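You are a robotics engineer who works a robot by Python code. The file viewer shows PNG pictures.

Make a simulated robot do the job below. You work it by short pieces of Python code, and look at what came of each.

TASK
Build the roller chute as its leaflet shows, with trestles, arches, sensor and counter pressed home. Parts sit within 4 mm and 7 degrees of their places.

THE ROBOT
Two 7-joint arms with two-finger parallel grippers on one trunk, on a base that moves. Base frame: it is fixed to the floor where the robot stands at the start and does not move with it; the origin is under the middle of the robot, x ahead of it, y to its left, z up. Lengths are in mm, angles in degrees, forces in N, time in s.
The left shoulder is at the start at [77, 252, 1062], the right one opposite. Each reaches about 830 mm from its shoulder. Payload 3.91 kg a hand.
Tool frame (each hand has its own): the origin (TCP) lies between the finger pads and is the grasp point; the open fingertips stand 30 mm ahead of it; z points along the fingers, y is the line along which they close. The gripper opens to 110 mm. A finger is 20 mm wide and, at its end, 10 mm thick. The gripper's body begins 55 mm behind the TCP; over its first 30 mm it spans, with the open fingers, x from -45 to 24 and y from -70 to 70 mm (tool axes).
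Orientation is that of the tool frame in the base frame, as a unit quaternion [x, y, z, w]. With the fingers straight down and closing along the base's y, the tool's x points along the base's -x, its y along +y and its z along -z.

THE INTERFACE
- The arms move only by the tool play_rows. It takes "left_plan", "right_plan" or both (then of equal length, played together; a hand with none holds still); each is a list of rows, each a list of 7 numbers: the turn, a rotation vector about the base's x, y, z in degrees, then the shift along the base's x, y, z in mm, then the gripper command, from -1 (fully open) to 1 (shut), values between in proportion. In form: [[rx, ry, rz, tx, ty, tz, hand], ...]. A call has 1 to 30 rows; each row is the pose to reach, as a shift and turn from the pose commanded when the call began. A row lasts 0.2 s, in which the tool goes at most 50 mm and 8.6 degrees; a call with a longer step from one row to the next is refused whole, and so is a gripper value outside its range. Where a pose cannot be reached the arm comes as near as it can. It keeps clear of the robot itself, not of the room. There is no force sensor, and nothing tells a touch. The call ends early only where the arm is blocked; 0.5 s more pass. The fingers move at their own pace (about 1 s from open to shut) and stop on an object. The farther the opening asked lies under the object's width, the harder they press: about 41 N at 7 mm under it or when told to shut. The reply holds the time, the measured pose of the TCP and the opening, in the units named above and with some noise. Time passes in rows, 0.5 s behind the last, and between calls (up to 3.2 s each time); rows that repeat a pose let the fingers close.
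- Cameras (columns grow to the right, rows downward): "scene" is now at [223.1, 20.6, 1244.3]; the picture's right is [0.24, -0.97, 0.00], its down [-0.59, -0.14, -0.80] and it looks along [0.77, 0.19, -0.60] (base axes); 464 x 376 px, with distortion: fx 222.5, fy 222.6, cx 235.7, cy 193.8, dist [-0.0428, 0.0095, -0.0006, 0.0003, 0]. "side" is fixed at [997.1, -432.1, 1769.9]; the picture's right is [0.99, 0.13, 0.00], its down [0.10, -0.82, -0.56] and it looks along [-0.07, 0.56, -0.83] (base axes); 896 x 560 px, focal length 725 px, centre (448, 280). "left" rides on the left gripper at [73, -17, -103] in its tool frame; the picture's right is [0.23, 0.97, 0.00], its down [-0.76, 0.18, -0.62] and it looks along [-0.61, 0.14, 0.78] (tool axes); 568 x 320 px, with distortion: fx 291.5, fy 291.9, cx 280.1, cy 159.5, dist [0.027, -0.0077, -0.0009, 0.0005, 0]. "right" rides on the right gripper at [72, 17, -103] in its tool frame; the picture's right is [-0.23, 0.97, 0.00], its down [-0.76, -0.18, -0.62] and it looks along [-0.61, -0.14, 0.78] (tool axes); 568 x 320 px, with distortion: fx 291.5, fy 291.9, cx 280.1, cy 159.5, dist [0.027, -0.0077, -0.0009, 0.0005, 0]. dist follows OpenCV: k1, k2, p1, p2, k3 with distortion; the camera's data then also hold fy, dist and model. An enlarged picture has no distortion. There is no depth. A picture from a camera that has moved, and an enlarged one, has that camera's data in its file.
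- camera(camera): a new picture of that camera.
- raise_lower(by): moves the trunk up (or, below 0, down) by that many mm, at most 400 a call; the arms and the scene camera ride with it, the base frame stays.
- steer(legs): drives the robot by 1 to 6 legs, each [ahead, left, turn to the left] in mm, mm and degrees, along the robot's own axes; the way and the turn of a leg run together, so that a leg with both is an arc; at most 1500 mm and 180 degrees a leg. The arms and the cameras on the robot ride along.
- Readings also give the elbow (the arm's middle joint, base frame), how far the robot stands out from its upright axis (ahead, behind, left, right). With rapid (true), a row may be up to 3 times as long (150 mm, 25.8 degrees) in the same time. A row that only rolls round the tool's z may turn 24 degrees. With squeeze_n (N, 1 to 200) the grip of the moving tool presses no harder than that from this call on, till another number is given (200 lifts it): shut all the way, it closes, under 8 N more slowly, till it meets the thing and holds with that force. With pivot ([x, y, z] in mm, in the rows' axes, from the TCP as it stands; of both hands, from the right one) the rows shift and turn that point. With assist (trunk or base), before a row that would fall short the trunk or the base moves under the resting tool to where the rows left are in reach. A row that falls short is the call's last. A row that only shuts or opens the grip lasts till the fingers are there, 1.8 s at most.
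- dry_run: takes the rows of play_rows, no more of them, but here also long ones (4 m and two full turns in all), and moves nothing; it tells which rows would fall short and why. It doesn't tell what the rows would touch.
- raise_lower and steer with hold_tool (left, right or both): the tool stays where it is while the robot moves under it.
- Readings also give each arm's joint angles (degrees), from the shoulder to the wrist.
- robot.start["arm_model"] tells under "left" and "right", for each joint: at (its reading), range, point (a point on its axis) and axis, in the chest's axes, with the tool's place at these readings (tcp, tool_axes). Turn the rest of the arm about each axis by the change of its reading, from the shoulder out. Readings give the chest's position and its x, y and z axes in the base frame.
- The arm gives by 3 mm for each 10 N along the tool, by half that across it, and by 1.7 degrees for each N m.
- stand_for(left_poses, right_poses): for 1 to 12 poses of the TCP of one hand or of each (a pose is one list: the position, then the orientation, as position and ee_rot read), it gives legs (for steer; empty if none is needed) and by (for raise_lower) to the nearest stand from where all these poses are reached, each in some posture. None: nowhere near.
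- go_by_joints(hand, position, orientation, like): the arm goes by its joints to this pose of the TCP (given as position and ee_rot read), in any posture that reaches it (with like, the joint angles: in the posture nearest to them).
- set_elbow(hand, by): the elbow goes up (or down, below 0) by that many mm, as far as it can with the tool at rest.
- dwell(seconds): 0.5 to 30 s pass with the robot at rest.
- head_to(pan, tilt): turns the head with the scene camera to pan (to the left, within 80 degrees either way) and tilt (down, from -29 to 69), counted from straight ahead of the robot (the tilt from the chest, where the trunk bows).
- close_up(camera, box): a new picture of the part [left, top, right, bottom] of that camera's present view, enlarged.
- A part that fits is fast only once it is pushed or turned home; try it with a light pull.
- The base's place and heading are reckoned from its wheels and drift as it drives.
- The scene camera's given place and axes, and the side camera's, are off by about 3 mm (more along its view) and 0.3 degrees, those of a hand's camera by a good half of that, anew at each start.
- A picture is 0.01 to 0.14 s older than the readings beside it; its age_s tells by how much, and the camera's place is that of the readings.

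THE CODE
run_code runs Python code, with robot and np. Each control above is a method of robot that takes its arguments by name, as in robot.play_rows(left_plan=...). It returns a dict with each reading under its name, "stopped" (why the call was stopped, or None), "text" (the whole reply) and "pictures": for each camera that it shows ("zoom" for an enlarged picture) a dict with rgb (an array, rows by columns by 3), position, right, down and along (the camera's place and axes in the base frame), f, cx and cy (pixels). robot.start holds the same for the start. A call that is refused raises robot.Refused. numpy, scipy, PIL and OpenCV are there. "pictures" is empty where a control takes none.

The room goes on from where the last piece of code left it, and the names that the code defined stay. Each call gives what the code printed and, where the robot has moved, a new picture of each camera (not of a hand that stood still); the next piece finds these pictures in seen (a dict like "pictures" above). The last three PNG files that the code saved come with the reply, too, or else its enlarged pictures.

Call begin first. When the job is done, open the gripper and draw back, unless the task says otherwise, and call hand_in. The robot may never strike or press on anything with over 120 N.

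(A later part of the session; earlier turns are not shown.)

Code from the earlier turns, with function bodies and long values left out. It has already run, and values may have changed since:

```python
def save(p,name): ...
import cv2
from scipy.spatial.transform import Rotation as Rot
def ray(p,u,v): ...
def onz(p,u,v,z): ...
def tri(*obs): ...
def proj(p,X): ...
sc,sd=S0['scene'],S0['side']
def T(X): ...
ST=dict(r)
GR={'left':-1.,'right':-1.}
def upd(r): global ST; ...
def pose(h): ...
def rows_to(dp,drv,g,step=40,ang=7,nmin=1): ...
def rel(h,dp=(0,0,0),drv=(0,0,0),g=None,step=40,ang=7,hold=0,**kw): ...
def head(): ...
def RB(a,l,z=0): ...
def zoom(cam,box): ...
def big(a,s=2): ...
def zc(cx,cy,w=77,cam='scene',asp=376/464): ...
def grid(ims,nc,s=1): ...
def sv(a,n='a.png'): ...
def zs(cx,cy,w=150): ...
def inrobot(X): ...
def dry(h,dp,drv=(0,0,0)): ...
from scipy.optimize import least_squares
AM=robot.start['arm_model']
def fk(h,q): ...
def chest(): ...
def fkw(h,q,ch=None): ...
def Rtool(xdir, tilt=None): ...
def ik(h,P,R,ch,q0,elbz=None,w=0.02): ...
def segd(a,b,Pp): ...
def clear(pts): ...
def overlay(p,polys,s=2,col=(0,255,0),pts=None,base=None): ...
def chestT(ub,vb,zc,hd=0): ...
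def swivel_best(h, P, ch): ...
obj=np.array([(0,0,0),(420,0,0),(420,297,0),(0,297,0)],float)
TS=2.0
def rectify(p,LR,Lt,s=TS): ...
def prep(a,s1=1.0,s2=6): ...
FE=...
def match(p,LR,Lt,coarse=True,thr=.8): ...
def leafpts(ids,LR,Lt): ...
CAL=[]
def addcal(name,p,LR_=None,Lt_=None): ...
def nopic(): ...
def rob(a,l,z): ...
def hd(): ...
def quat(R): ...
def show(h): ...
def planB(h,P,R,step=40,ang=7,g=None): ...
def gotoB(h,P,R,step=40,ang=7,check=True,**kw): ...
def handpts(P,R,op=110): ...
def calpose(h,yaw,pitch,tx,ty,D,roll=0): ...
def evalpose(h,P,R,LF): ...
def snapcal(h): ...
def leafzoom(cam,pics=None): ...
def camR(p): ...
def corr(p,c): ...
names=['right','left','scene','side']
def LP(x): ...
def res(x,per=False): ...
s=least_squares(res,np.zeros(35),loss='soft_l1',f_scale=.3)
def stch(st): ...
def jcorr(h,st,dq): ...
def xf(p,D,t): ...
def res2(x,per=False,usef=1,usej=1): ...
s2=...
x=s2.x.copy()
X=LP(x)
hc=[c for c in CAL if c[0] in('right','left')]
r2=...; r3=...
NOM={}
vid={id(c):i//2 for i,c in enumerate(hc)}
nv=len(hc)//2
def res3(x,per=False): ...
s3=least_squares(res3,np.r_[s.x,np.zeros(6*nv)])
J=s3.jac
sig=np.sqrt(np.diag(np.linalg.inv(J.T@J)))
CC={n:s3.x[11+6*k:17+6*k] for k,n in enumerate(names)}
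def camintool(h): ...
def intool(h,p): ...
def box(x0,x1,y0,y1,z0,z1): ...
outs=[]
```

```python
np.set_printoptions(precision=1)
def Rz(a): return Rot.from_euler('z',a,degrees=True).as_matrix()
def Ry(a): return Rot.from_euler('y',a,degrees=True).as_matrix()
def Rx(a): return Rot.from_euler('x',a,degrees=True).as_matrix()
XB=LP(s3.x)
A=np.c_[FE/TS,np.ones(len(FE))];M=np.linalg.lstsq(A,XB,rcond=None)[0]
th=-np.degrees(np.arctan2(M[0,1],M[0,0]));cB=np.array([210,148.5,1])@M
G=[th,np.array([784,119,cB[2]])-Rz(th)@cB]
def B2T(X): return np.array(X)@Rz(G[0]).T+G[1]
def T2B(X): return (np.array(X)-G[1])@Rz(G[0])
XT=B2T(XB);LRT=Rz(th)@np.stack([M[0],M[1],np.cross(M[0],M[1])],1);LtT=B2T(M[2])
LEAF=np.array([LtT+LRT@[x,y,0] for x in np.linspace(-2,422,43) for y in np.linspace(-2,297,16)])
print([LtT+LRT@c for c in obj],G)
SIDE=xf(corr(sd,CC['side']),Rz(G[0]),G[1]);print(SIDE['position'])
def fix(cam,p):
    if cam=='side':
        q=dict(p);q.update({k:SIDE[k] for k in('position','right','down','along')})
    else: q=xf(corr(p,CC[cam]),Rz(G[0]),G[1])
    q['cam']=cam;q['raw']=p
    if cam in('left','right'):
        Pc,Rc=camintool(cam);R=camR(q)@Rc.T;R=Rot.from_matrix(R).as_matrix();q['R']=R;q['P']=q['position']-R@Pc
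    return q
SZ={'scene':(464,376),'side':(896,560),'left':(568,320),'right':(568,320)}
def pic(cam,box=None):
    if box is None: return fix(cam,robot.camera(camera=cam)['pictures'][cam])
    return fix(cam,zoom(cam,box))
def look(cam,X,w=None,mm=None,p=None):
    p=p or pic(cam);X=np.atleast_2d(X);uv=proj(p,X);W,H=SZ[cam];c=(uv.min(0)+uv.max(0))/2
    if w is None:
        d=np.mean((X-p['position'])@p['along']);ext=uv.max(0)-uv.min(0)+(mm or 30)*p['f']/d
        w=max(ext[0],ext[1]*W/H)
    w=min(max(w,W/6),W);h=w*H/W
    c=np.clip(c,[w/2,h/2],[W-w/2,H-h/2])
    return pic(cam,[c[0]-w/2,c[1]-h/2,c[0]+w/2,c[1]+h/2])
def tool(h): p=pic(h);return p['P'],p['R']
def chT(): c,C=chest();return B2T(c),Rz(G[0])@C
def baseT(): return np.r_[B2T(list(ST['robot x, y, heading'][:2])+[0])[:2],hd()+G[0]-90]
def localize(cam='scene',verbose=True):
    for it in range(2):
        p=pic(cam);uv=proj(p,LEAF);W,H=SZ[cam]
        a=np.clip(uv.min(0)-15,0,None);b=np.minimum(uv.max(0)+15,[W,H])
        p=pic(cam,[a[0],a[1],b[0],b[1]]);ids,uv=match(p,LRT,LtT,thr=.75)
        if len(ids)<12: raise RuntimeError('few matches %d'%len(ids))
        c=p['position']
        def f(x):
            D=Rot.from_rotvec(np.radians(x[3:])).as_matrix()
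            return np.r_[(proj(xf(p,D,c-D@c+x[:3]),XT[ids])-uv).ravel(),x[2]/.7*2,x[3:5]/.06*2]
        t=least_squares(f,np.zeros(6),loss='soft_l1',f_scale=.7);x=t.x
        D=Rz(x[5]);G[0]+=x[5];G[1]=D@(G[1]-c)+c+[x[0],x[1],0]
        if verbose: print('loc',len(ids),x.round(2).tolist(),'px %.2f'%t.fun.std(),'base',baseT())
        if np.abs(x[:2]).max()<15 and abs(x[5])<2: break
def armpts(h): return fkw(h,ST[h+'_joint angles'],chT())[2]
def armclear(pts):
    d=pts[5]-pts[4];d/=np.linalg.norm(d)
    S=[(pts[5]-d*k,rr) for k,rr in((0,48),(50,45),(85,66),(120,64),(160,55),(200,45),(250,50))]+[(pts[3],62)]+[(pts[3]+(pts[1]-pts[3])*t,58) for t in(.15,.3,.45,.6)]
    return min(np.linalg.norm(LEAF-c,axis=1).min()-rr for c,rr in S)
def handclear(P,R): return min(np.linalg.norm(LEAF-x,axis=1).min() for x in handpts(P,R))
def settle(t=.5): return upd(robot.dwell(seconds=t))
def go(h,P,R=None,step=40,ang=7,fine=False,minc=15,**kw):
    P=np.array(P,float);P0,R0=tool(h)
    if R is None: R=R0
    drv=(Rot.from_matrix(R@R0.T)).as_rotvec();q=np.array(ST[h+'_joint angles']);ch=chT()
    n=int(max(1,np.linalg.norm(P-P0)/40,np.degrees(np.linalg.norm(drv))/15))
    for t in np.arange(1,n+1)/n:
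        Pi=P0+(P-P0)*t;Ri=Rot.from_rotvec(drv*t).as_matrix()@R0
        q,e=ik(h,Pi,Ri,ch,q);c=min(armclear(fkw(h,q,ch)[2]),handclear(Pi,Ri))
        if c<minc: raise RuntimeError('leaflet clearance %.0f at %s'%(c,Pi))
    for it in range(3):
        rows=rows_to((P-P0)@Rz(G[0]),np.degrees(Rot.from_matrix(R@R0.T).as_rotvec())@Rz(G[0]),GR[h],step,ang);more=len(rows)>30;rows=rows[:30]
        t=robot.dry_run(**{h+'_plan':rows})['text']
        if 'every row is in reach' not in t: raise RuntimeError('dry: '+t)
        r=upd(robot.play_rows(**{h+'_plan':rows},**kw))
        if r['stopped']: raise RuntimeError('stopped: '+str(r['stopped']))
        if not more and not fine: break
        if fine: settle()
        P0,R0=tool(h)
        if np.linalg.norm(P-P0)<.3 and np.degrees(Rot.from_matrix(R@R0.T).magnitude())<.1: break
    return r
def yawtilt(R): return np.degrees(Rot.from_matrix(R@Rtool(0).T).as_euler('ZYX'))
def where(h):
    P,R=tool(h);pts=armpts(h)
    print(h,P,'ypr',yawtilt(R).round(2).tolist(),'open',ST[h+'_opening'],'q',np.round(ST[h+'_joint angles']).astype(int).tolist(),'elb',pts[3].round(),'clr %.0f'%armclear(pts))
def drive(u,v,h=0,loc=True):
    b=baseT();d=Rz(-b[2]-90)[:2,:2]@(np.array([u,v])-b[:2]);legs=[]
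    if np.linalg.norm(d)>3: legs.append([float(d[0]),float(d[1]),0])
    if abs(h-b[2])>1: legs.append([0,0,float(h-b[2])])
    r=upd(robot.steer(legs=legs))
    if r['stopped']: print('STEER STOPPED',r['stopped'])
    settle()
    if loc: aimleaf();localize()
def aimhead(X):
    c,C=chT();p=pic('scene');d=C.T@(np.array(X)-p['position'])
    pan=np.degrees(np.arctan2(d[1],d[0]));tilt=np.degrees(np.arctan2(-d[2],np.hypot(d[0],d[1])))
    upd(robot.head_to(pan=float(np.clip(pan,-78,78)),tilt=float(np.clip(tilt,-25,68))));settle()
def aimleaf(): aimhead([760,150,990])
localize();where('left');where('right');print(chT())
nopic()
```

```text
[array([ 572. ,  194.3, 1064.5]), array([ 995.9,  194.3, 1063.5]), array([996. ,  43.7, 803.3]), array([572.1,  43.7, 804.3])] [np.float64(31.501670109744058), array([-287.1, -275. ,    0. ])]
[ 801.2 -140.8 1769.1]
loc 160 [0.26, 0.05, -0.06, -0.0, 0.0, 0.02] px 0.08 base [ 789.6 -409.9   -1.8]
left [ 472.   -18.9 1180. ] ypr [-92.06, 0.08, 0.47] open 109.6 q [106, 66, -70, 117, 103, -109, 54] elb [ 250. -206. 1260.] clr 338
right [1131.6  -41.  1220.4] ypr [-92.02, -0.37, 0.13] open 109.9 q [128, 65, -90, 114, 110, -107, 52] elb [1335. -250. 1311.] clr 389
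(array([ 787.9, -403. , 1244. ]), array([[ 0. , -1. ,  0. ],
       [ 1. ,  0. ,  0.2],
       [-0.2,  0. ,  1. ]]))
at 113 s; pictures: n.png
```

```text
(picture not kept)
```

```python
for uv in [(80,375),(60,355),(31,490),(20,370)]:
    o,d=ray(sd,*uv)
    print(uv,[ (o+d*(y-o[1])/d[1]).round() for y in ((80,125,170) if uv[1]<450 else(-80,-125,-170))])
go('right',[1060,-60,1220],Rtool(-90));go('left',[500,-60,1220],Rtool(-90))
t0=ST['time_s'];drive(600,-300);print(ST['time_s']-t0,ST['stands out'])
sv(big(sd['rgb'][300:560,0:260],3))
```

```text
(80, 375) [array([254.,  80., 576.]), array([189., 125., 471.]), array([123., 170., 366.])]
(60, 355) [array([251.,  80., 652.]), array([185., 125., 553.]), array([120., 170., 455.])]
(31, 490) [array([128., -80., 362.]), array([ 239., -125.,  542.]), array([ 350., -170.,  722.])]
(20, 370) [array([134.,  80., 566.]), array([ 58., 125., 460.]), array([-18., 170., 354.])]
loc 160 [-2.9, 1.51, 0.03, -0.0, 0.0, 0.08] px 0.08 base [ 600.2 -293.3    0.1]
5.400000000000006 [403.0, 280.0, 611.0, 585.0]
at 120 s; pictures: scene, right, left, side, a.png
```

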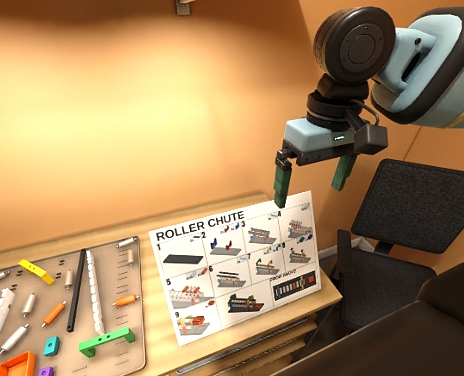

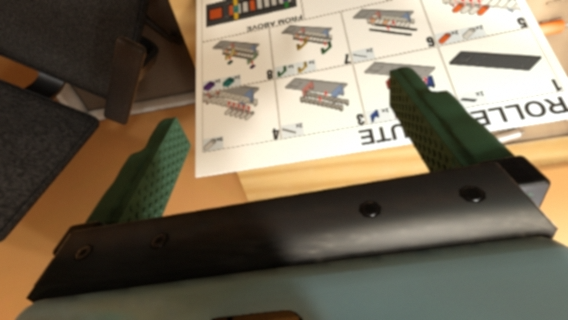

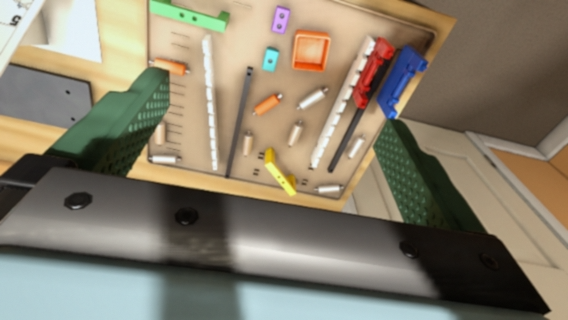

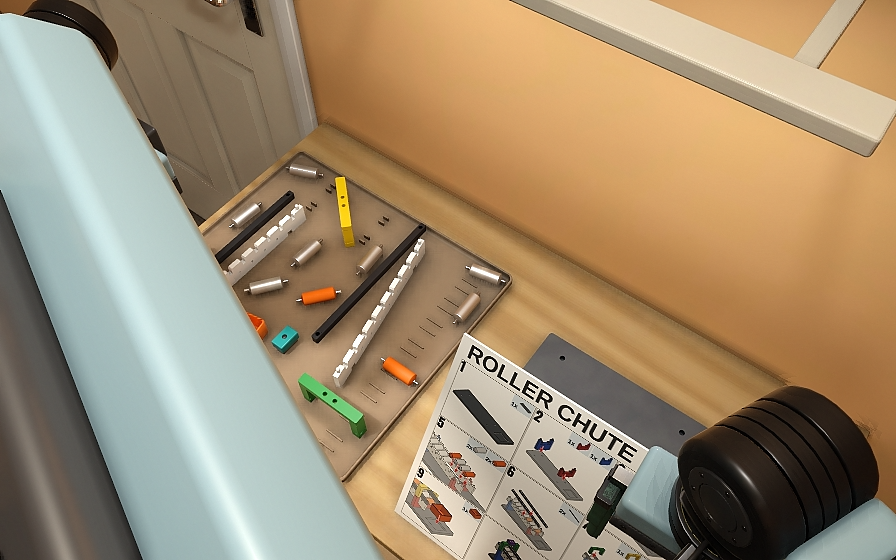

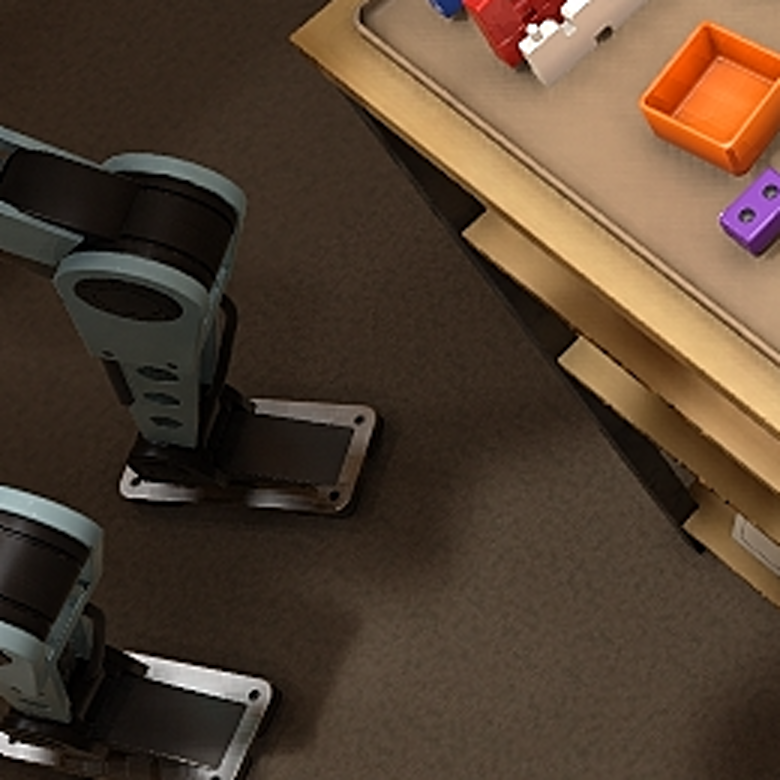

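```python
SD0=fix('side',sd)
def onplane(p,u,v,k,val):
    o,d=ray(p,u,v);return o+d*(val-o[k])/d[k]
for uv in[(97,312),(154,377.5),(186,419.5),(228.5,473),(233,484)]:
    print([onplane(SD0,*uv,0,uu).round() for uu in(0,20,40)])
upd(robot.head_to(pan=0,tilt=62));settle();p=pic('scene');print(p['position'])
L=[np.array([[uu,vv,zz] for uu in np.linspace(0,1036,20)]) for vv,zz in((0,800),)]
sv(overlay(p,L,2))
```

```text
[array([  0.,   8., 797.]), array([ 20.,   5., 821.]), array([ 40.,   1., 846.])]
[array([  0.,  18., 553.]), array([ 20.,  14., 583.]), array([ 40.,  10., 613.])]
[array([  0.,  18., 357.]), array([ 20.,  14., 392.]), array([ 40.,  10., 427.])]
[array([ 0., 22., 19.]), array([20., 18., 63.]), array([ 40.,  14., 107.])]
[array([  0.,  15., -47.]), array([20., 11., -1.]), array([40.,  7., 44.])]
[ 601.1 -190.7 1398. ]
at 122 s; pictures: scene, side, a.png
```

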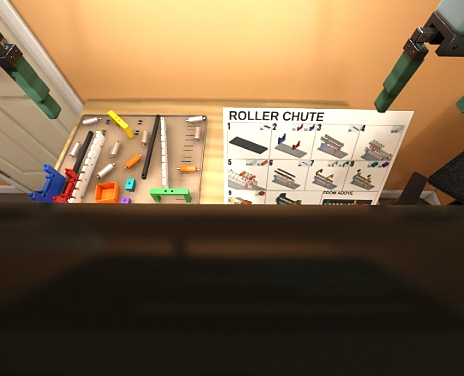

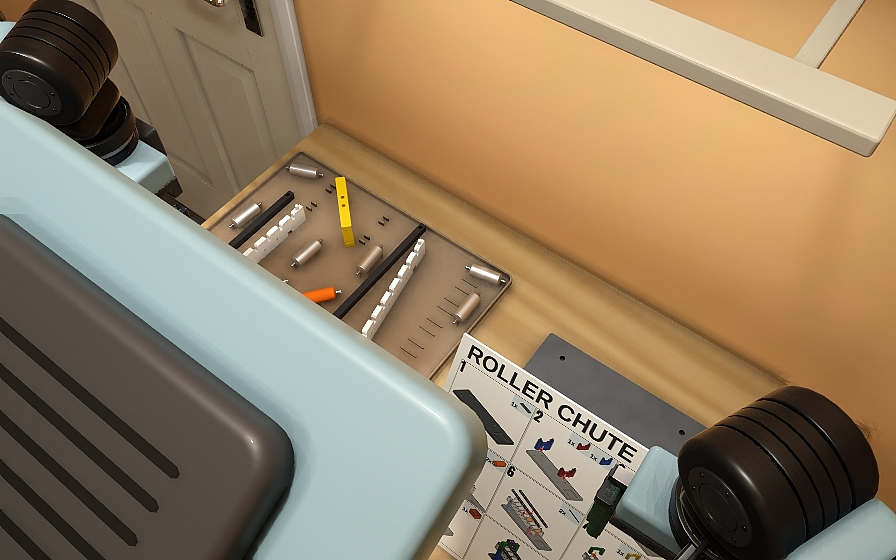

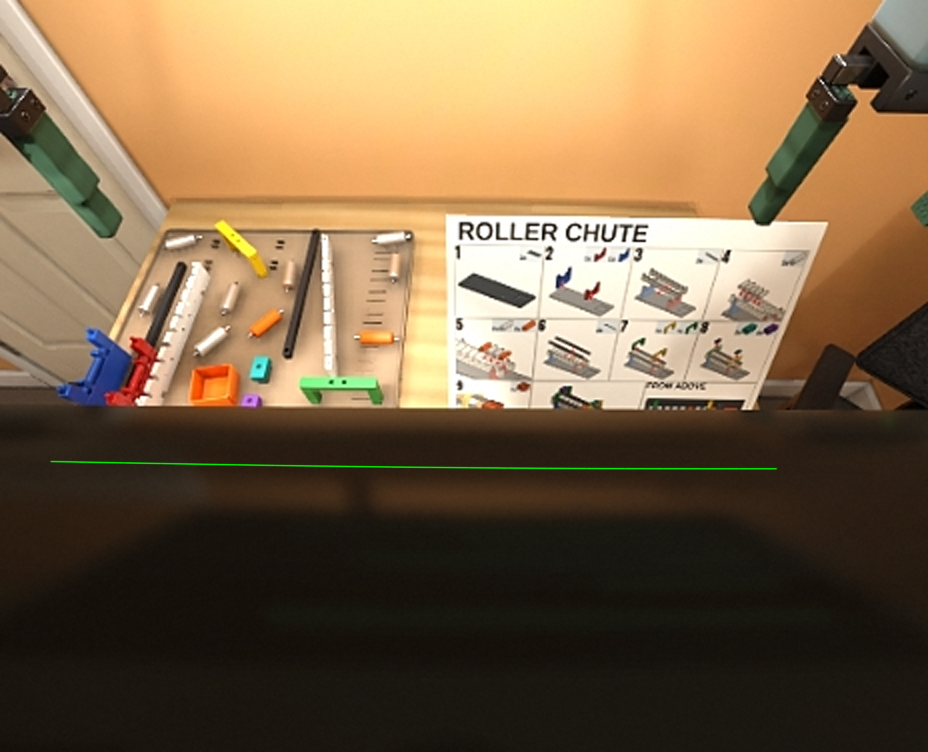

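```python
upd(robot.head_to(pan=0,tilt=-10));settle();pu=pic('scene')
sv(big(pu['rgb'],2))
```

```text
at 124 s; pictures: scene, side, a.png
```

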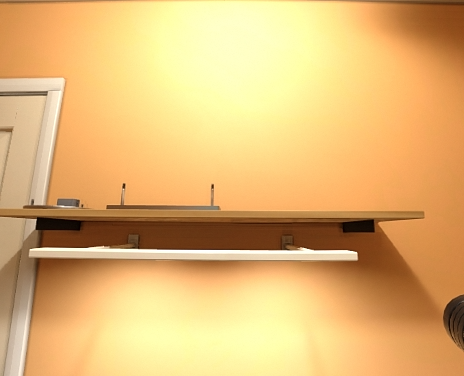

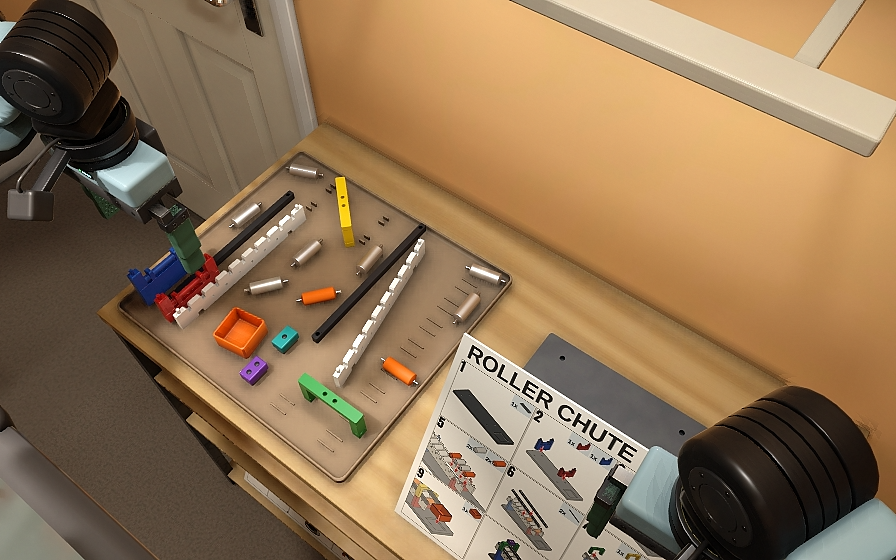

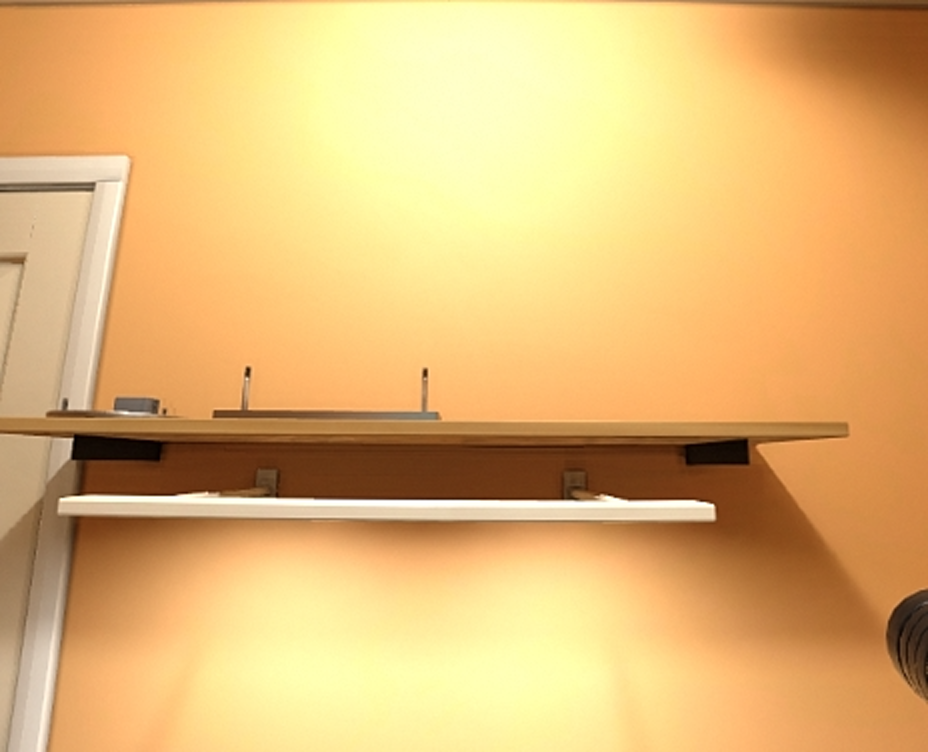

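```python
print(tri((pu,358,260),(SD0,871,156)),tri((pu,358,252),(SD0,879,143)),tri((pu,342,251),(SD0,898,99)))
X1=tri((pu,358,260),(SD0,871,156))[0]
print(onplane(pu,29,257,1,X1[1]),onplane(pu,287,243,1,545),onplane(pu,133,241,1,545),onplane(pu,378,221,1,545),onplane(pu,375,232,1,400))
nopic()
```

```text
(array([ 822.2,  241.8, 1460.1]), [0.6, 0.6]) (array([ 821.2,  237.2, 1474.4]), [0.2, 0.2]) (array([ 817.3,  286.6, 1471.2]), [1.7, 1.7])
[ 223.3  241.8 1459.9] [ 764.3  545.  1475.8] [ 278.2  545.  1478.5] [1063.4  545.  1544.8] [ 958.6  400.  1509.6]
at 124 s; pictures: n.png
```

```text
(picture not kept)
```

```python
LAMP=np.array([[uu,vv,1460] for uu in np.linspace(220,825,31) for vv in(238,265,290)]+[[uu,vv,1465] for uu in(278,764) for vv in np.linspace(290,540,11)]+[[uu,vv,1500] for uu in np.linspace(0,1080,37) for vv in(330,400,470)])
LEAF0=LEAF.copy();OBS=np.vstack([LEAF,LAMP])
def armclear(pts):
    d=pts[5]-pts[4];d/=np.linalg.norm(d)
    S=[(pts[5]-d*k,rr) for k,rr in((0,48),(50,45),(85,66),(120,64),(160,55),(200,45),(250,50))]+[(pts[3],62)]+[(pts[3]+(pts[1]-pts[3])*t,58) for t in(.15,.3,.45,.6)]
    return min(np.linalg.norm(OBS-c,axis=1).min()-rr for c,rr in S)
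t0=ST['time_s'];drive(600,-205);print(ST['time_s']-t0)
go('right',[950,339,1170],Rtool(-90));where('right')
go('right',[860,339,1060],Rtool(-90));where('right')
nopic()
```

```text
STEER STOPPED stopped in leg 1: the robot was blocked (the scanner: something stands in the base's way); the commanded pose is now the measured one
loc 160 [-0.14, 0.16, 0.02, -0.0, 0.0, 0.02] px 0.08 base [ 598.7 -275.3    0.1]
5.099999999999994
right [ 949.9  337.3 1170.6] ypr [-89.84, 0.0, 0.19] open 109.9 q [116, 31, -94, 46, 96, -100, 14] elb [ 997.   38. 1304.] clr 92
right [ 860.9  339.5 1060.3] ypr [-90.05, 0.25, -0.03] open 109.9 q [106, 28, -95, 56, 94, -89, 28] elb [ 978.   54. 1254.] clr 127
at 132 s; pictures: scene, right, left, side, n.png
```

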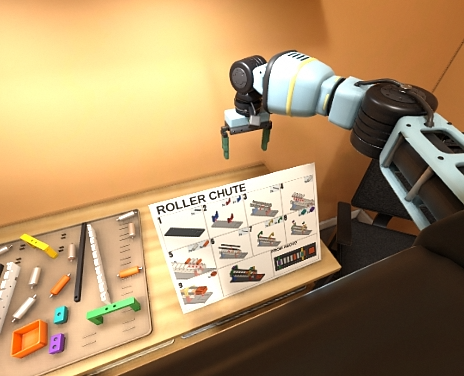

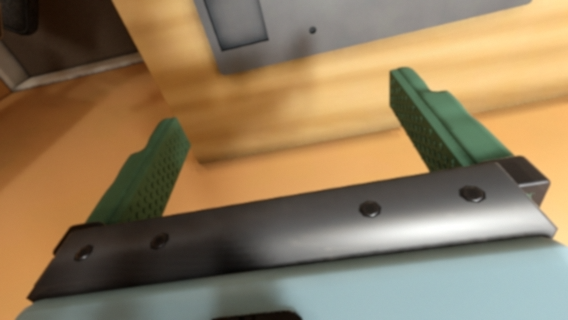

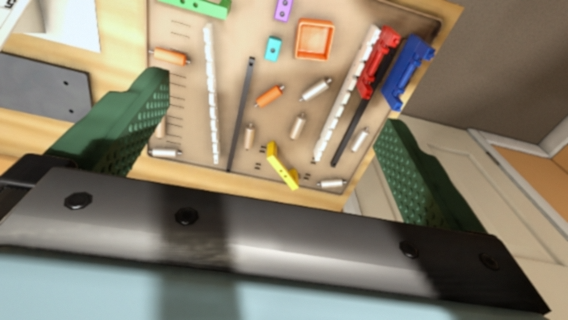

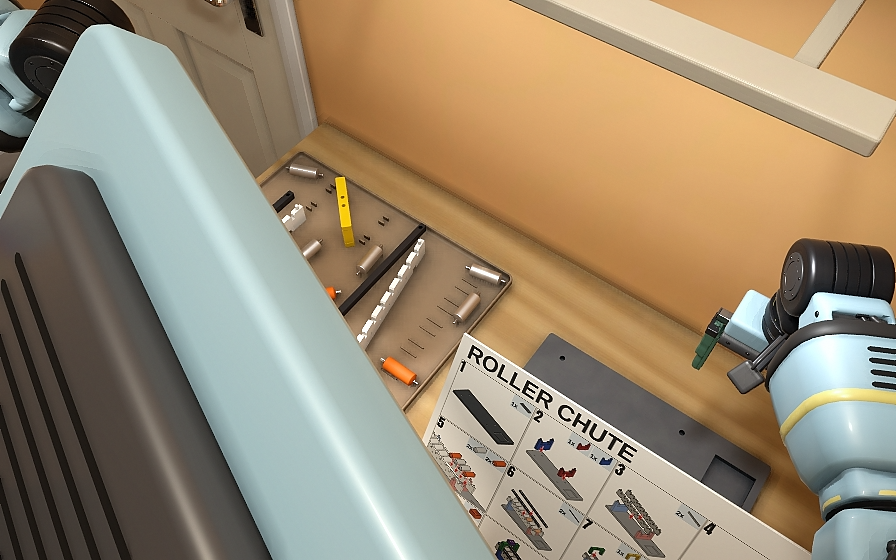

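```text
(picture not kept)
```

```python
go('right',[860,320,1090])
TR=[(chT()[0].copy(),baseT())]
for by in(-40,-40):
    r=upd(robot.raise_lower(by=by));settle();c,C=chT();print(r['stopped'],c,np.degrees(np.arcsin(-C[2,0])),ST['stands out']);where('right')
where('left')
for P in([629,339,860],[825,339,846],[905,339,848]):
    for ez in(None,1200,1400):
        q,e=ik('right',np.array(P),Rtool(-90),chT(),np.array(ST['right_joint angles']),ez);pts=fkw('right',q,chT())[2]
        print(P,q.round(),round(e,1),pts[3].round(),round(armclear(pts)))
nopic()
```

```text
None [ 597.9 -250.6 1202.2] 20.242851434550133 [649.0, 280.0, 615.0, 479.0]
right [ 859.5  321.  1050.9] ypr [-90.05, -0.05, -0.05] open 109.9 q [96, 30, -54, 72, 68, -112, 34] elb [ 995.   64. 1137.] clr 57
None [ 596.8 -236.7 1159.5] 25.46121405970867 [651.0, 286.0, 618.0, 483.0]
right [ 859.2  320.3 1010.1] ypr [-90.02, -0.1, -0.02] open 109.9 q [98, 31, -50, 76, 66, -115, 35] elb [ 998.   73. 1080.] clr 10
left [ 297.6   56.6 1138.6] ypr [-87.74, -0.27, -0.24] open 109.6 q [124, 66, -62, 129, 117, -115, 72] elb [  51.  -65. 1189.] clr 176
[629, 339, 860] [ 93.  -1. -61.  49.  54. -96.  42.] 0.0 [ 818.   95. 1038.] -34
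[629, 339, 860] [ 124.   -6. -138.   49.  132.  -62.   41.] 0.1 [ 795.  111. 1176.] 11
[629, 339, 860] [ 126.   -9. -146.   50.  143.  -59.   37.] 1.0 [ 781.  107. 1189.] 12
[825, 339, 846] [ 87.  25. -56.  66.  58. -97.  32.] 0.0 [ 965.   65. 1015.] -39
[825, 339, 846] [ 125.   21. -134.   66.  119.  -58.   33.] 0.0 [ 949.   99. 1185.] 3
[825, 339, 846] [ 130.   16. -146.   66.  132.  -52.   28.] 0.5 [ 926.  102. 1208.] 10
[905, 339, 848] [ 86.  32. -54.  65.  60. -96.  24.] 0.0 [1005.   48. 1022.] -36
[905, 339, 848] [ 126.   29. -136.   66.  119.  -59.   24.] 0.0 [ 993.   82. 1185.] -3
[905, 339, 848] [ 130.   25. -146.   66.  129.  -54.   21.] 0.5 [ 974.   87. 1204.] 4
at 137 s; pictures: scene, right, left, side, n.png
```

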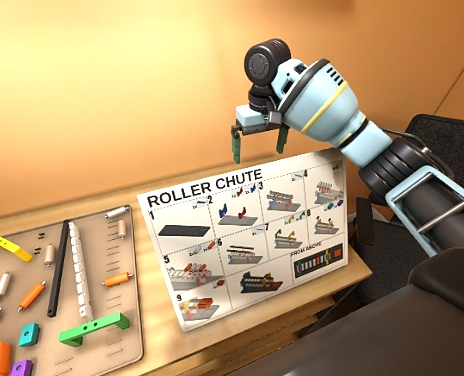

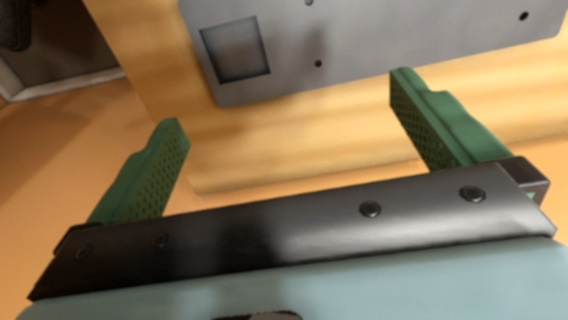

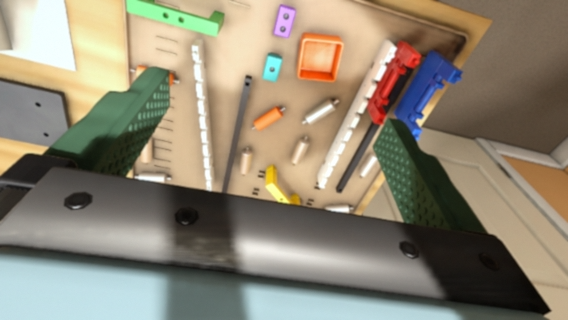

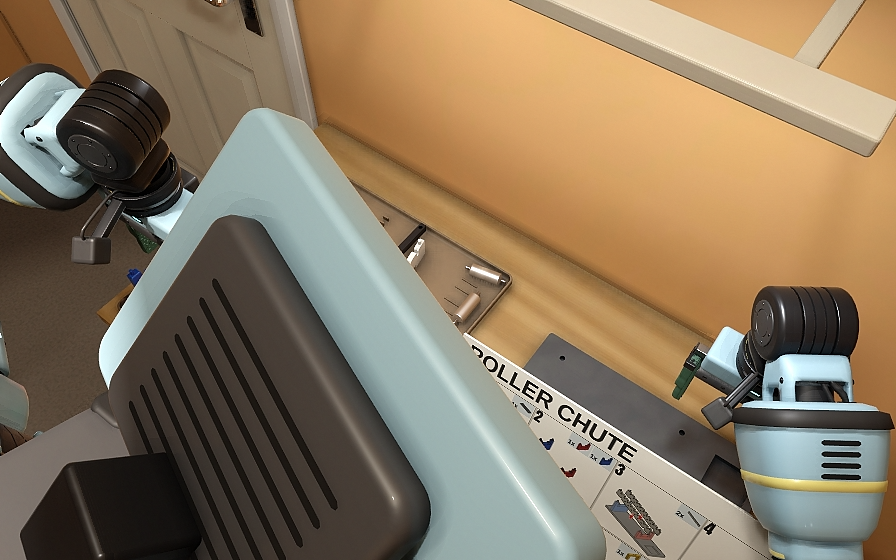

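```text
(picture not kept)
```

```python
go('right',[860,320,1090],minc=5);where('right')
r=upd(robot.set_elbow(hand='right',by=80));settle();where('right')
localize()
ZT=[1072,1159.5,1202.2,1244,1257];FWD=[64,38.6,24.7,-0.5,-6];PIT=[32.3,25.5,20.2,12.3,8.8]
def chestT(ub,vb,zc,hd=0):
    pit=np.radians(np.interp(zc,ZT,PIT));fw=np.interp(zc,ZT,FWD)
    C=np.array([[0,np.cos(pit),-np.sin(pit)],[-1,0,0],[0,np.sin(pit),np.cos(pit)]]).T
    return np.array([ub,vb,zc])+Rz(hd)@np.array([0,fw,0]),Rz(hd)@C
for hh,zc_,ub in[(20,1210,580),(30,1210,560),(30,1245,560),(45,1210,600),(45,1250,600),(60,1250,650),(90,1250,750)]:
    ch=chestT(ub,-285,zc_,hh);o=[]
    for P in([629,339,860],[825,339,846],[905,339,848]):
        q,e=ik('right',np.array(P),Rtool(-90),ch,np.array([120,40,-120,70,110,-50,30.]),1330);pts=fkw('right',q,ch)[2]
        o.append('%s e%.0f c%.0f'%(q.round().astype(int).tolist(),e,armclear(pts)))
    print(hh,zc_,ub,o)
nopic()
```

```text
right [ 860.4  322.2 1090.6] ypr [-90.01, 0.05, -0.36] open 109.9 q [114, 32, -61, 72, 79, -116, 37] elb [1006.   79. 1151.] clr 69
right [ 860.   321.3 1089.7] ypr [-89.92, 0.13, -0.41] open 109.9 q [129, 36, -95, 72, 100, -97, 37] elb [1018.   59. 1235.] clr 137
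loc 160 [0.07, 0.07, 0.01, -0.01, 0.0, -0.0] px 0.09 base [ 598.8 -275.3    0.1]
20 1210 580 ['[121, 22, -146, 72, 125, -47, 51] e0 c46', '[123, 49, -146, 80, 112, -48, 38] e0 c26', '[123, 58, -146, 77, 112, -50, 28] e0 c16']
30 1210 560 ['[125, 43, -146, 87, 110, -47, 60] e0 c55', '[128, 72, -146, 89, 98, -52, 42] e0 c21', '[131, 81, -146, 85, 98, -56, 29] e0 c6']
30 1245 560 ['[112, 38, -146, 78, 115, -44, 55] e0 c53', '[113, 64, -146, 81, 106, -45, 38] e0 c30', '[114, 72, -146, 76, 108, -47, 25] e0 c20']
45 1210 600 ['[130, 66, -146, 99, 94, -52, 73] e0 c63', '[-17, 119, -29, 100, 124, -25, 35] e0 c58', '[3, 112, -49, 95, 126, -29, 21] e0 c50']
45 1250 600 ['[114, 58, -146, 90, 100, -45, 69] e0 c64', '[111, 90, -138, 93, 88, -52, 48] e0 c29', '[-22, 106, -31, 88, 122, -29, 25] e0 c50']
60 1250 650 ['[118, 80, -146, 99, 87, -51, 78] e0 c70', '[28, 104, -77, 101, 98, -30, 54] e0 c61', '[43, 108, -98, 97, 111, -26, 33] e0 c56']
90 1250 750 ['[45, 110, -94, 106, 95, -30, 83] e0 c84', '[65, 124, -132, 105, 106, -17, 50] e0 c72', '[39, 111, -138, 100, 62, 19, 104] e0 c75']
at 140 s; pictures: scene, right, side, n.png
```

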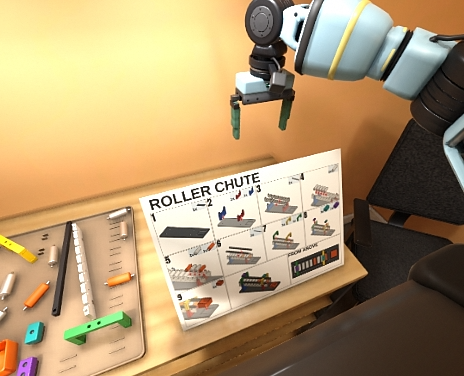

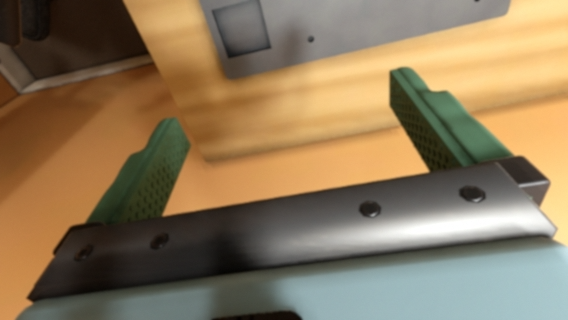

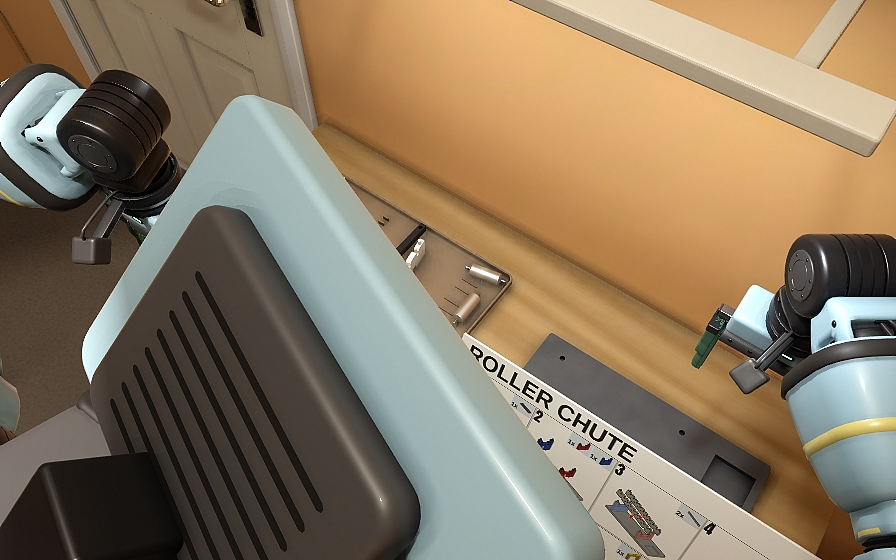

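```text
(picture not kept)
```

```python
def ik3(h,P,R,ch,q0,j3):
    lo,hi=np.array(AM[h]['range']).T
    def f(q):
        p,Rr,pts=fkw(h,q,ch);return list(p-P)+list(200*Rot.from_matrix(Rr@R.T).as_rotvec())+[q[2]-j3]
    s=least_squares(f,np.clip(q0,lo+1,hi-1),bounds=(lo+.5,hi-.5));return s.x,np.linalg.norm(s.fun[:6])
for hh,zc_ in[(25,1240),(35,1240),(35,1200)]:
  for ub in(560,660,760):
    ch=chestT(ub,-290,zc_,hh);o=[]
    for P in([629,339,865],[730,339,880],[825,339,846],[905,339,848]):
        q,e=ik3('right',np.array(P),Rtool(-90),ch,np.array([120,40,-120,70,110,-50,30.]),-135);pts=fkw('right',q,ch)[2]
        o.append('%s e%.0f c%.0f'%(q[[0,1,3]].round().astype(int).tolist(),e,armclear(pts)))
    print(hh,zc_,ub,o)
nopic()
```

```text
25 1240 560 ['[108, 34, 71] e0 c44', '[111, 49, 79] e0 c46', '[107, 58, 75] e0 c20', '[106, 66, 71] e0 c12']
25 1240 660 ['[104, 19, 57] e0 c40', '[110, 35, 73] e0 c52', '[106, 46, 75] e0 c30', '[107, 56, 76] e0 c23']
25 1240 760 ['[94, -2, 23] e0 c12', '[106, 20, 60] e0 c49', '[105, 33, 69] e0 c36', '[106, 44, 75] e0 c33']
35 1240 560 ['[110, 52, 84] e0 c54', '[114, 68, 90] e0 c48', '[109, 77, 85] e0 c21', '[110, 85, 80] e0 c11']
35 1240 660 ['[108, 36, 74] e0 c56', '[112, 53, 86] e0 c59', '[109, 65, 86] e0 c37', '[110, 75, 86] e0 c25']
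35 1240 760 ['[104, 19, 54] e0 c47', '[110, 37, 75] e0 c62', '[107, 50, 82] e0 c47', '[109, 62, 86] e0 c40']
35 1200 560 ['[125, 58, 94] e0 c52', '[130, 75, 98] e0 c38', '[127, 86, 94] e0 c8', '[130, 95, 88] e0 c-10']
35 1200 660 ['[122, 41, 84] e0 c60', '[127, 59, 95] e0 c57', '[124, 72, 95] e0 c30', '[126, 84, 95] e0 c13']
35 1200 760 ['[119, 25, 68] e0 c56', '[124, 42, 86] e0 c64', '[122, 56, 92] e0 c47', '[124, 69, 95] e0 c35']
at 140 s; pictures: n.png
```

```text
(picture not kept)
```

```python
go('right',[860,321,1160]);go('right',[880,100,1170]);
r=upd(robot.raise_lower(by=90));settle();where('right');where('left');print(chT()[0])
drive(600,-380,35)
drive(760,-370,35)
drive(760,-295,35)
where('right');where('left')
nopic()
```

```text
right [ 879.8  100.5 1258.5] ypr [-89.95, -0.17, -0.15] open 109.9 q [108, 54, -69, 109, 107, -115, 60] elb [1102.  -62. 1310.] clr 100
left [ 298.8   55.5 1228.4] ypr [-87.81, -0.2, -0.49] open 109.6 q [99, 61, -62, 120, 107, -115, 65] elb [  67.  -94. 1281.] clr 138
[ 597.5 -295.5 1262.5]
loc 41 [-0.44, -0.67, 0.02, 0.0, -0.0, 0.59] px 0.06 base [ 603.6 -381.2   35.2]
loc 150 [2.14, 0.22, -0.02, -0.0, 0.0, 0.12] px 0.07 base [ 758.1 -367.6   35.1]
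loc 102 [-0.24, 0.46, 0.04, -0.0, 0.0, 0.08] px 0.09 base [ 764.9 -300.1   35.2]
right [ 775.5  172.1 1260.7] ypr [-55.08, -0.01, -0.15] open 109.9 q [108, 54, -69, 109, 107, -115, 60] elb [1050.  167. 1310.] clr 14
left [ 323.  -195.9 1228.5] ypr [-52.9, -0.06, -0.39] open 109.6 q [99, 61, -62, 120, 107, -115, 65] elb [ 219. -451. 1281.] clr 387
at 158 s; pictures: scene, right, left, side, n.png
```

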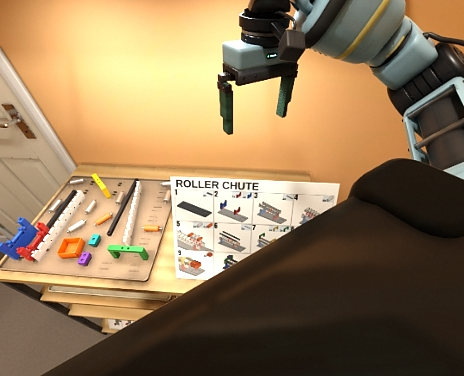

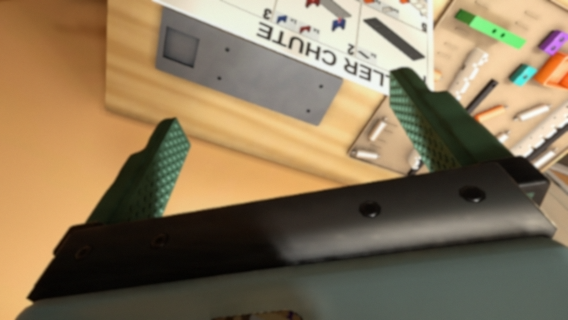

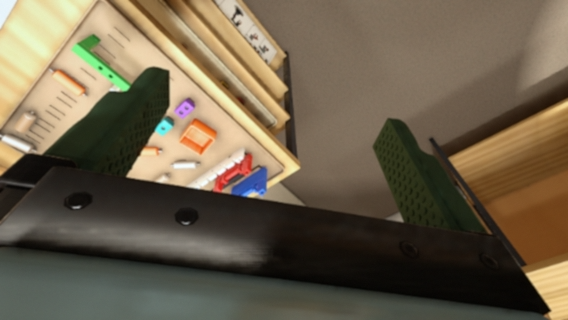

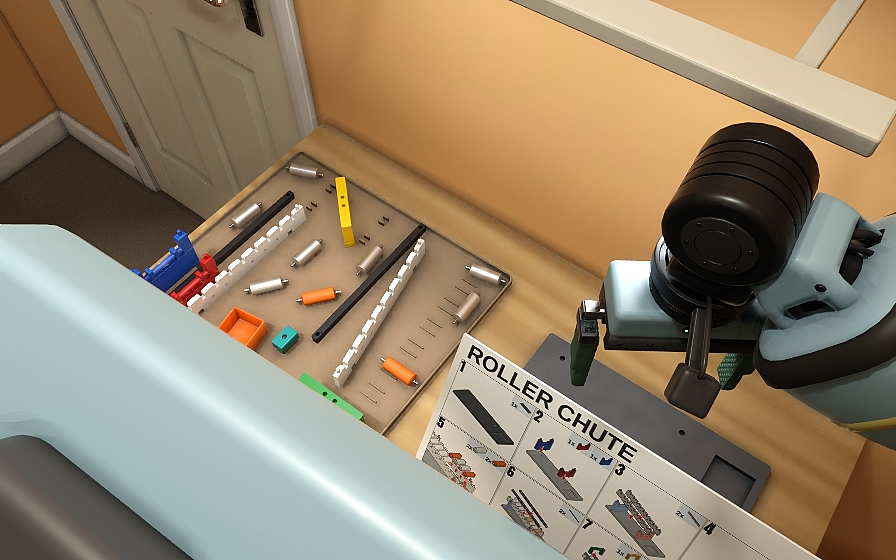

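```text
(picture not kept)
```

```python
def drivecheck(u,v,h):
    b=baseT();worst=1e9
    for hand in('left','right'):
        pts=armpts(hand);P,R=tool(hand);hp=handpts(P,R)
        for t,k in [(t,0) for t in np.linspace(0,1,25)]+[(1,k) for k in np.linspace(0,1,8)]:
            o=np.r_[b[:2],0];n=o+t*(np.array([u,v,0])-o);D=Rz(k*(h-b[2]))
            c=min(armclear((pts-o)@D.T+n),min(np.linalg.norm(OBS-x,axis=1).min() for x in (hp-o)@D.T+n))
            worst=min(worst,c)
    return worst
_drive=drive
def drive(u,v,h=35,loc=True):
    c=drivecheck(u,v,h)
    if c<35: raise RuntimeError('drive clearance %.0f'%c)
    _drive(u,v,h,loc)
go('right',[775,165,1150],minc=5);where('right')
go('right',[790,330,1130],Rtool(-90));where('right')
r=upd(robot.set_elbow(hand='right',by=60));where('right')
go('right',[790,330,1040]);where('right')
nopic()
```

```text
right [ 774.   164.6 1149.1] ypr [-55.01, -0.02, -0.14] open 109.9 q [101, 60, -82, 119, 98, -100, 60] elb [1077.  162. 1281.] clr 89
right [ 791.   331.9 1130.1] ypr [-90.1, -0.17, -0.32] open 109.9 q [100, 55, -85, 84, 91, -98, 64] elb [1052.  170. 1276.] clr 92
right [ 791.7  330.7 1130.5] ypr [-90.08, -0.1, -0.1] open 109.9 q [120, 53, -116, 84, 105, -85, 62] elb [1049.  162. 1338.] clr 73
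right [ 788.2  329.5 1040.3] ypr [-90.03, 0.01, -0.12] open 109.9 q [111, 53, -118, 85, 101, -75, 64] elb [1042.  171. 1303.] clr 144
at 163 s; pictures: scene, right, side, n.png
```

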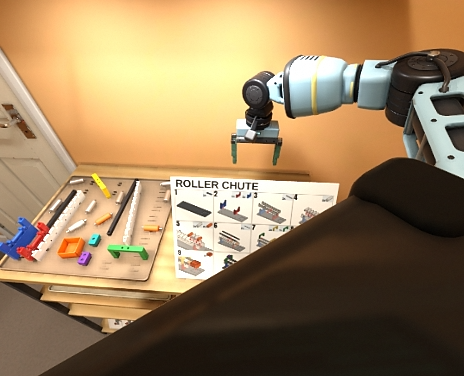

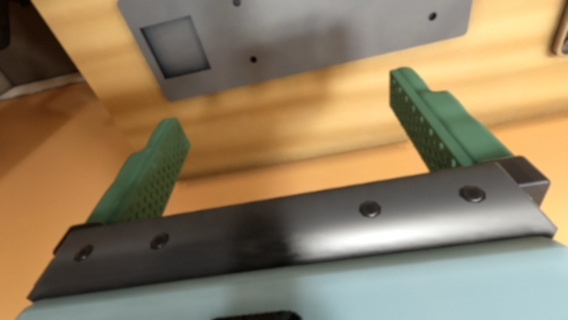

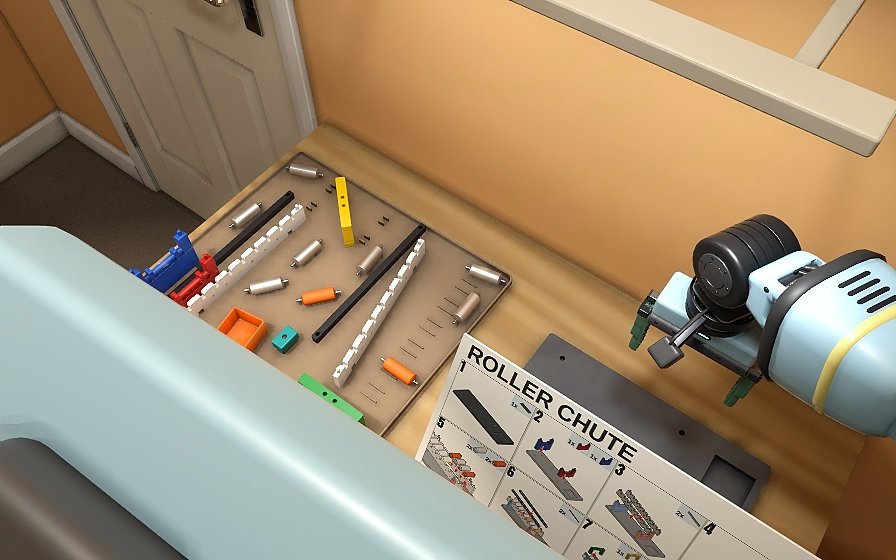

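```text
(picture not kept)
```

```python
def rect(p,c,ex,ey,w,h,s):
    xx,yy=np.meshgrid((np.arange(int(w*s))-w*s/2+.5)/s,(np.arange(int(h*s))-h*s/2+.5)/s)
    X=np.array(c)+xx.reshape(-1,1)*np.array(ex)-yy.reshape(-1,1)*np.array(ey)
    uv=proj(p,X).astype(np.float32).reshape(xx.shape+(2,))
    return cv2.remap(p['rgb'],uv[...,0],uv[...,1],cv2.INTER_CUBIC)
def sample(img,uv):
    uv=np.asarray(uv,np.float32);sh=uv.shape[:-1];uv=uv.reshape(1,-1,2) if uv.size//2<32000 else uv
    o=cv2.remap(img,uv[...,0],uv[...,1],cv2.INTER_LINEAR,borderMode=cv2.BORDER_REPLICATE);return o.reshape(sh+img.shape[2:])
def circ(p,c,r,search=4,sign=1,ex=(1,0,0),ey=(0,1,0),arc=None):
    # circle of radius ~r in the plane through c; sign=1: darker inside
    g=cv2.GaussianBlur(np.log(p['rgb'].astype(np.float32).mean(2)+20),(0,0),1)
    ex,ey=np.array(ex,float),np.array(ey,float);c=np.array(c,float)
    an=np.radians(np.arange(0,360,10) if arc is None else np.linspace(*arc,30));d=np.cos(an)[:,None]*ex+np.sin(an)[:,None]*ey
    def gv(C,rr): 
        X=C[:,None,None,:]+d[None,:,None,:]*np.array(rr)[None,None,:,None]
        return sample(g,proj(p,X.reshape(-1,3)).reshape(-1,len(an)*len(rr),2)).reshape(len(C),len(an),len(rr))
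    gr=np.arange(-search,search+.01,.4);C=np.array([c+a*ex+b*ey for a in gr for b in gr])
    v=gv(C,[r-.7,r+.7]);dv=sign*(v[...,1]-v[...,0]);sc_=(np.sign(dv)*np.sqrt(np.abs(dv))).mean(1);c=C[sc_.argmax()]
    rr=np.arange(r-1.2,r+1.2,.04);v=gv(c[None],rr)[0];dv=sign*cv2.GaussianBlur(np.gradient(v,axis=1),(7,1),2);re=rr[dv.argmax(1)]
    pts=np.stack([re*np.cos(an),re*np.sin(an)],1)
    t=least_squares(lambda x:np.linalg.norm(pts-x[:2],axis=1)-x[2],[0,0,r],loss='cauchy',f_scale=.08)
    return c+t.x[0]*ex+t.x[1]*ey,t.x[2],np.median(np.abs(t.fun))
def ring(c,r,ex=(1,0,0),ey=(0,1,0),n=25):
    a=np.linspace(0,2*np.pi,n);return np.array(c)+r*(np.cos(a)[:,None]*np.array(ex)+np.sin(a)[:,None]*np.array(ey))
def visible(p,X,m=10):
    uv=proj(p,X)[0];h=p.get('cam')
    ok=m<uv[0]<p['rgb'].shape[1]-m and m<uv[1]<p['rgb'].shape[0]-m and (np.array(X)-p['position'])@p['along']>20
    if ok and h in('left','right'):
        t=p['R'].T@(np.array(X)-p['P']);c=camintool(h)[0];x=c+(t-c)*(-55-c[2])/(t[2]-c[2]);ok=x[0]>26
    return ok
H0=[(629,310,812),(629,368,812),(825,310,812),(825,368,812)]
SV=[]
for P,yw in[((660,320,940),-90),((800,320,940),-90),((860,325,940),-90),((800,345,950),0),((700,345,950),0),((620,345,960),-170),((780,345,950),-170)]:
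    if yw==-170 and P[0]==620: go('right',[700,345,960],Rtool(-90))
    go('right',P,Rtool(yw));settle();p=pic('right');o=[]
    for i,X in enumerate(H0):
        if visible(p,X):
            q=look('right',X,w=95,p=p);c,rr,e=circ(q,X,3.4);o.append((i,c.round(2).tolist(),round(rr,2),round(e,2)));SV.append((i,q,c,p))
    print(P,yw,o);where('right')
go('right',[780,335,1000],Rtool(-90))
sv(grid([rect(q,c,[1,0,0],[0,1,0],14,14,10) for i,q,c,p in SV],8))
```

```text
(660, 320, 940) -90 [(0, [633.39, 305.6, 812.0], np.float64(4.06), np.float64(0.02)), (1, [633.61, 365.61, 812.0], np.float64(4.0), np.float64(0.02)), (2, [828.41, 304.99, 812.0], np.float64(3.98), np.float64(0.03)), (3, [828.68, 364.94, 812.0], np.float64(4.03), np.float64(0.01))]
right [659.9 320.5 939.7] ypr [-90.0, -0.03, -0.06] open 109.9 q [96, 30, -116, 63, 102, -67, 66] elb [ 907.  177. 1244.] clr 68
(800, 320, 940) -90 [(1, [632.1, 365.57, 812.0], np.float64(4.06), np.float64(0.02)), (2, [828.06, 304.59, 812.0], np.float64(4.05), np.float64(0.03)), (3, [828.3, 364.89, 812.0], np.float64(4.04), np.float64(0.04))]
right [800.4 320.  941.2] ypr [-89.98, 0.01, -0.09] open 109.9 q [102, 52, -122, 84, 97, -63, 64] elb [1037.  175. 1267.] clr 73
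(860, 325, 940) -90 [(2, [822.76, 306.69, 812.0], np.float64(2.85), np.float64(0.7)), (3, [826.68, 364.16, 812.0], np.float64(4.07), np.float64(0.01))]
right [858.8 324.3 939.5] ypr [-89.9, 0.02, 0.34] open 109.9 q [103, 60, -122, 87, 95, -64, 60] elb [1082.  161. 1265.] clr 71
(800, 345, 950) 0 [(3, [830.23, 364.96, 812.0], np.float64(4.02), np.float64(0.03))]
right [802.3 347.7 949.4] ypr [-0.08, -0.16, -0.12] open 109.9 q [100, 51, -117, 77, 98, -67, -30] elb [1029.  176. 1257.] clr 88
(700, 345, 950) 0 [(0, [633.62, 305.5, 812.0], np.float64(2.98), np.float64(0.24)), (1, [634.75, 365.23, 812.0], np.float64(3.98), np.float64(0.03))]
right [700.7 344.  951.4] ypr [-0.06, -0.13, -0.1] open 109.9 q [98, 35, -116, 64, 102, -68, -28] elb [ 937.  181. 1251.] clr 88
(620, 345, 960) -170 [(0, [633.05, 306.76, 812.0], np.float64(4.04), np.float64(0.02)), (1, [633.05, 366.64, 812.0], np.float64(3.98), np.float64(0.04))]
right [618.7 345.  958.9] ypr [-169.82, 0.18, -0.24] open 109.9 q [98, 19, -122, 46, 114, -69, 137] elb [ 846.  161. 1251.] clr 89
(780, 345, 950) -170 [(2, [826.69, 305.17, 812.0], np.float64(3.07), np.float64(0.27)), (3, [827.4, 363.76, 812.0], np.float64(3.99), np.float64(0.04))]
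right [779.7 342.9 950.3] ypr [-169.9, 0.08, -0.01] open 109.9 q [103, 46, -123, 76, 102, -64, 140] elb [1006.  180. 1272.] clr 93
at 184 s; pictures: scene, right, side, a.png
```

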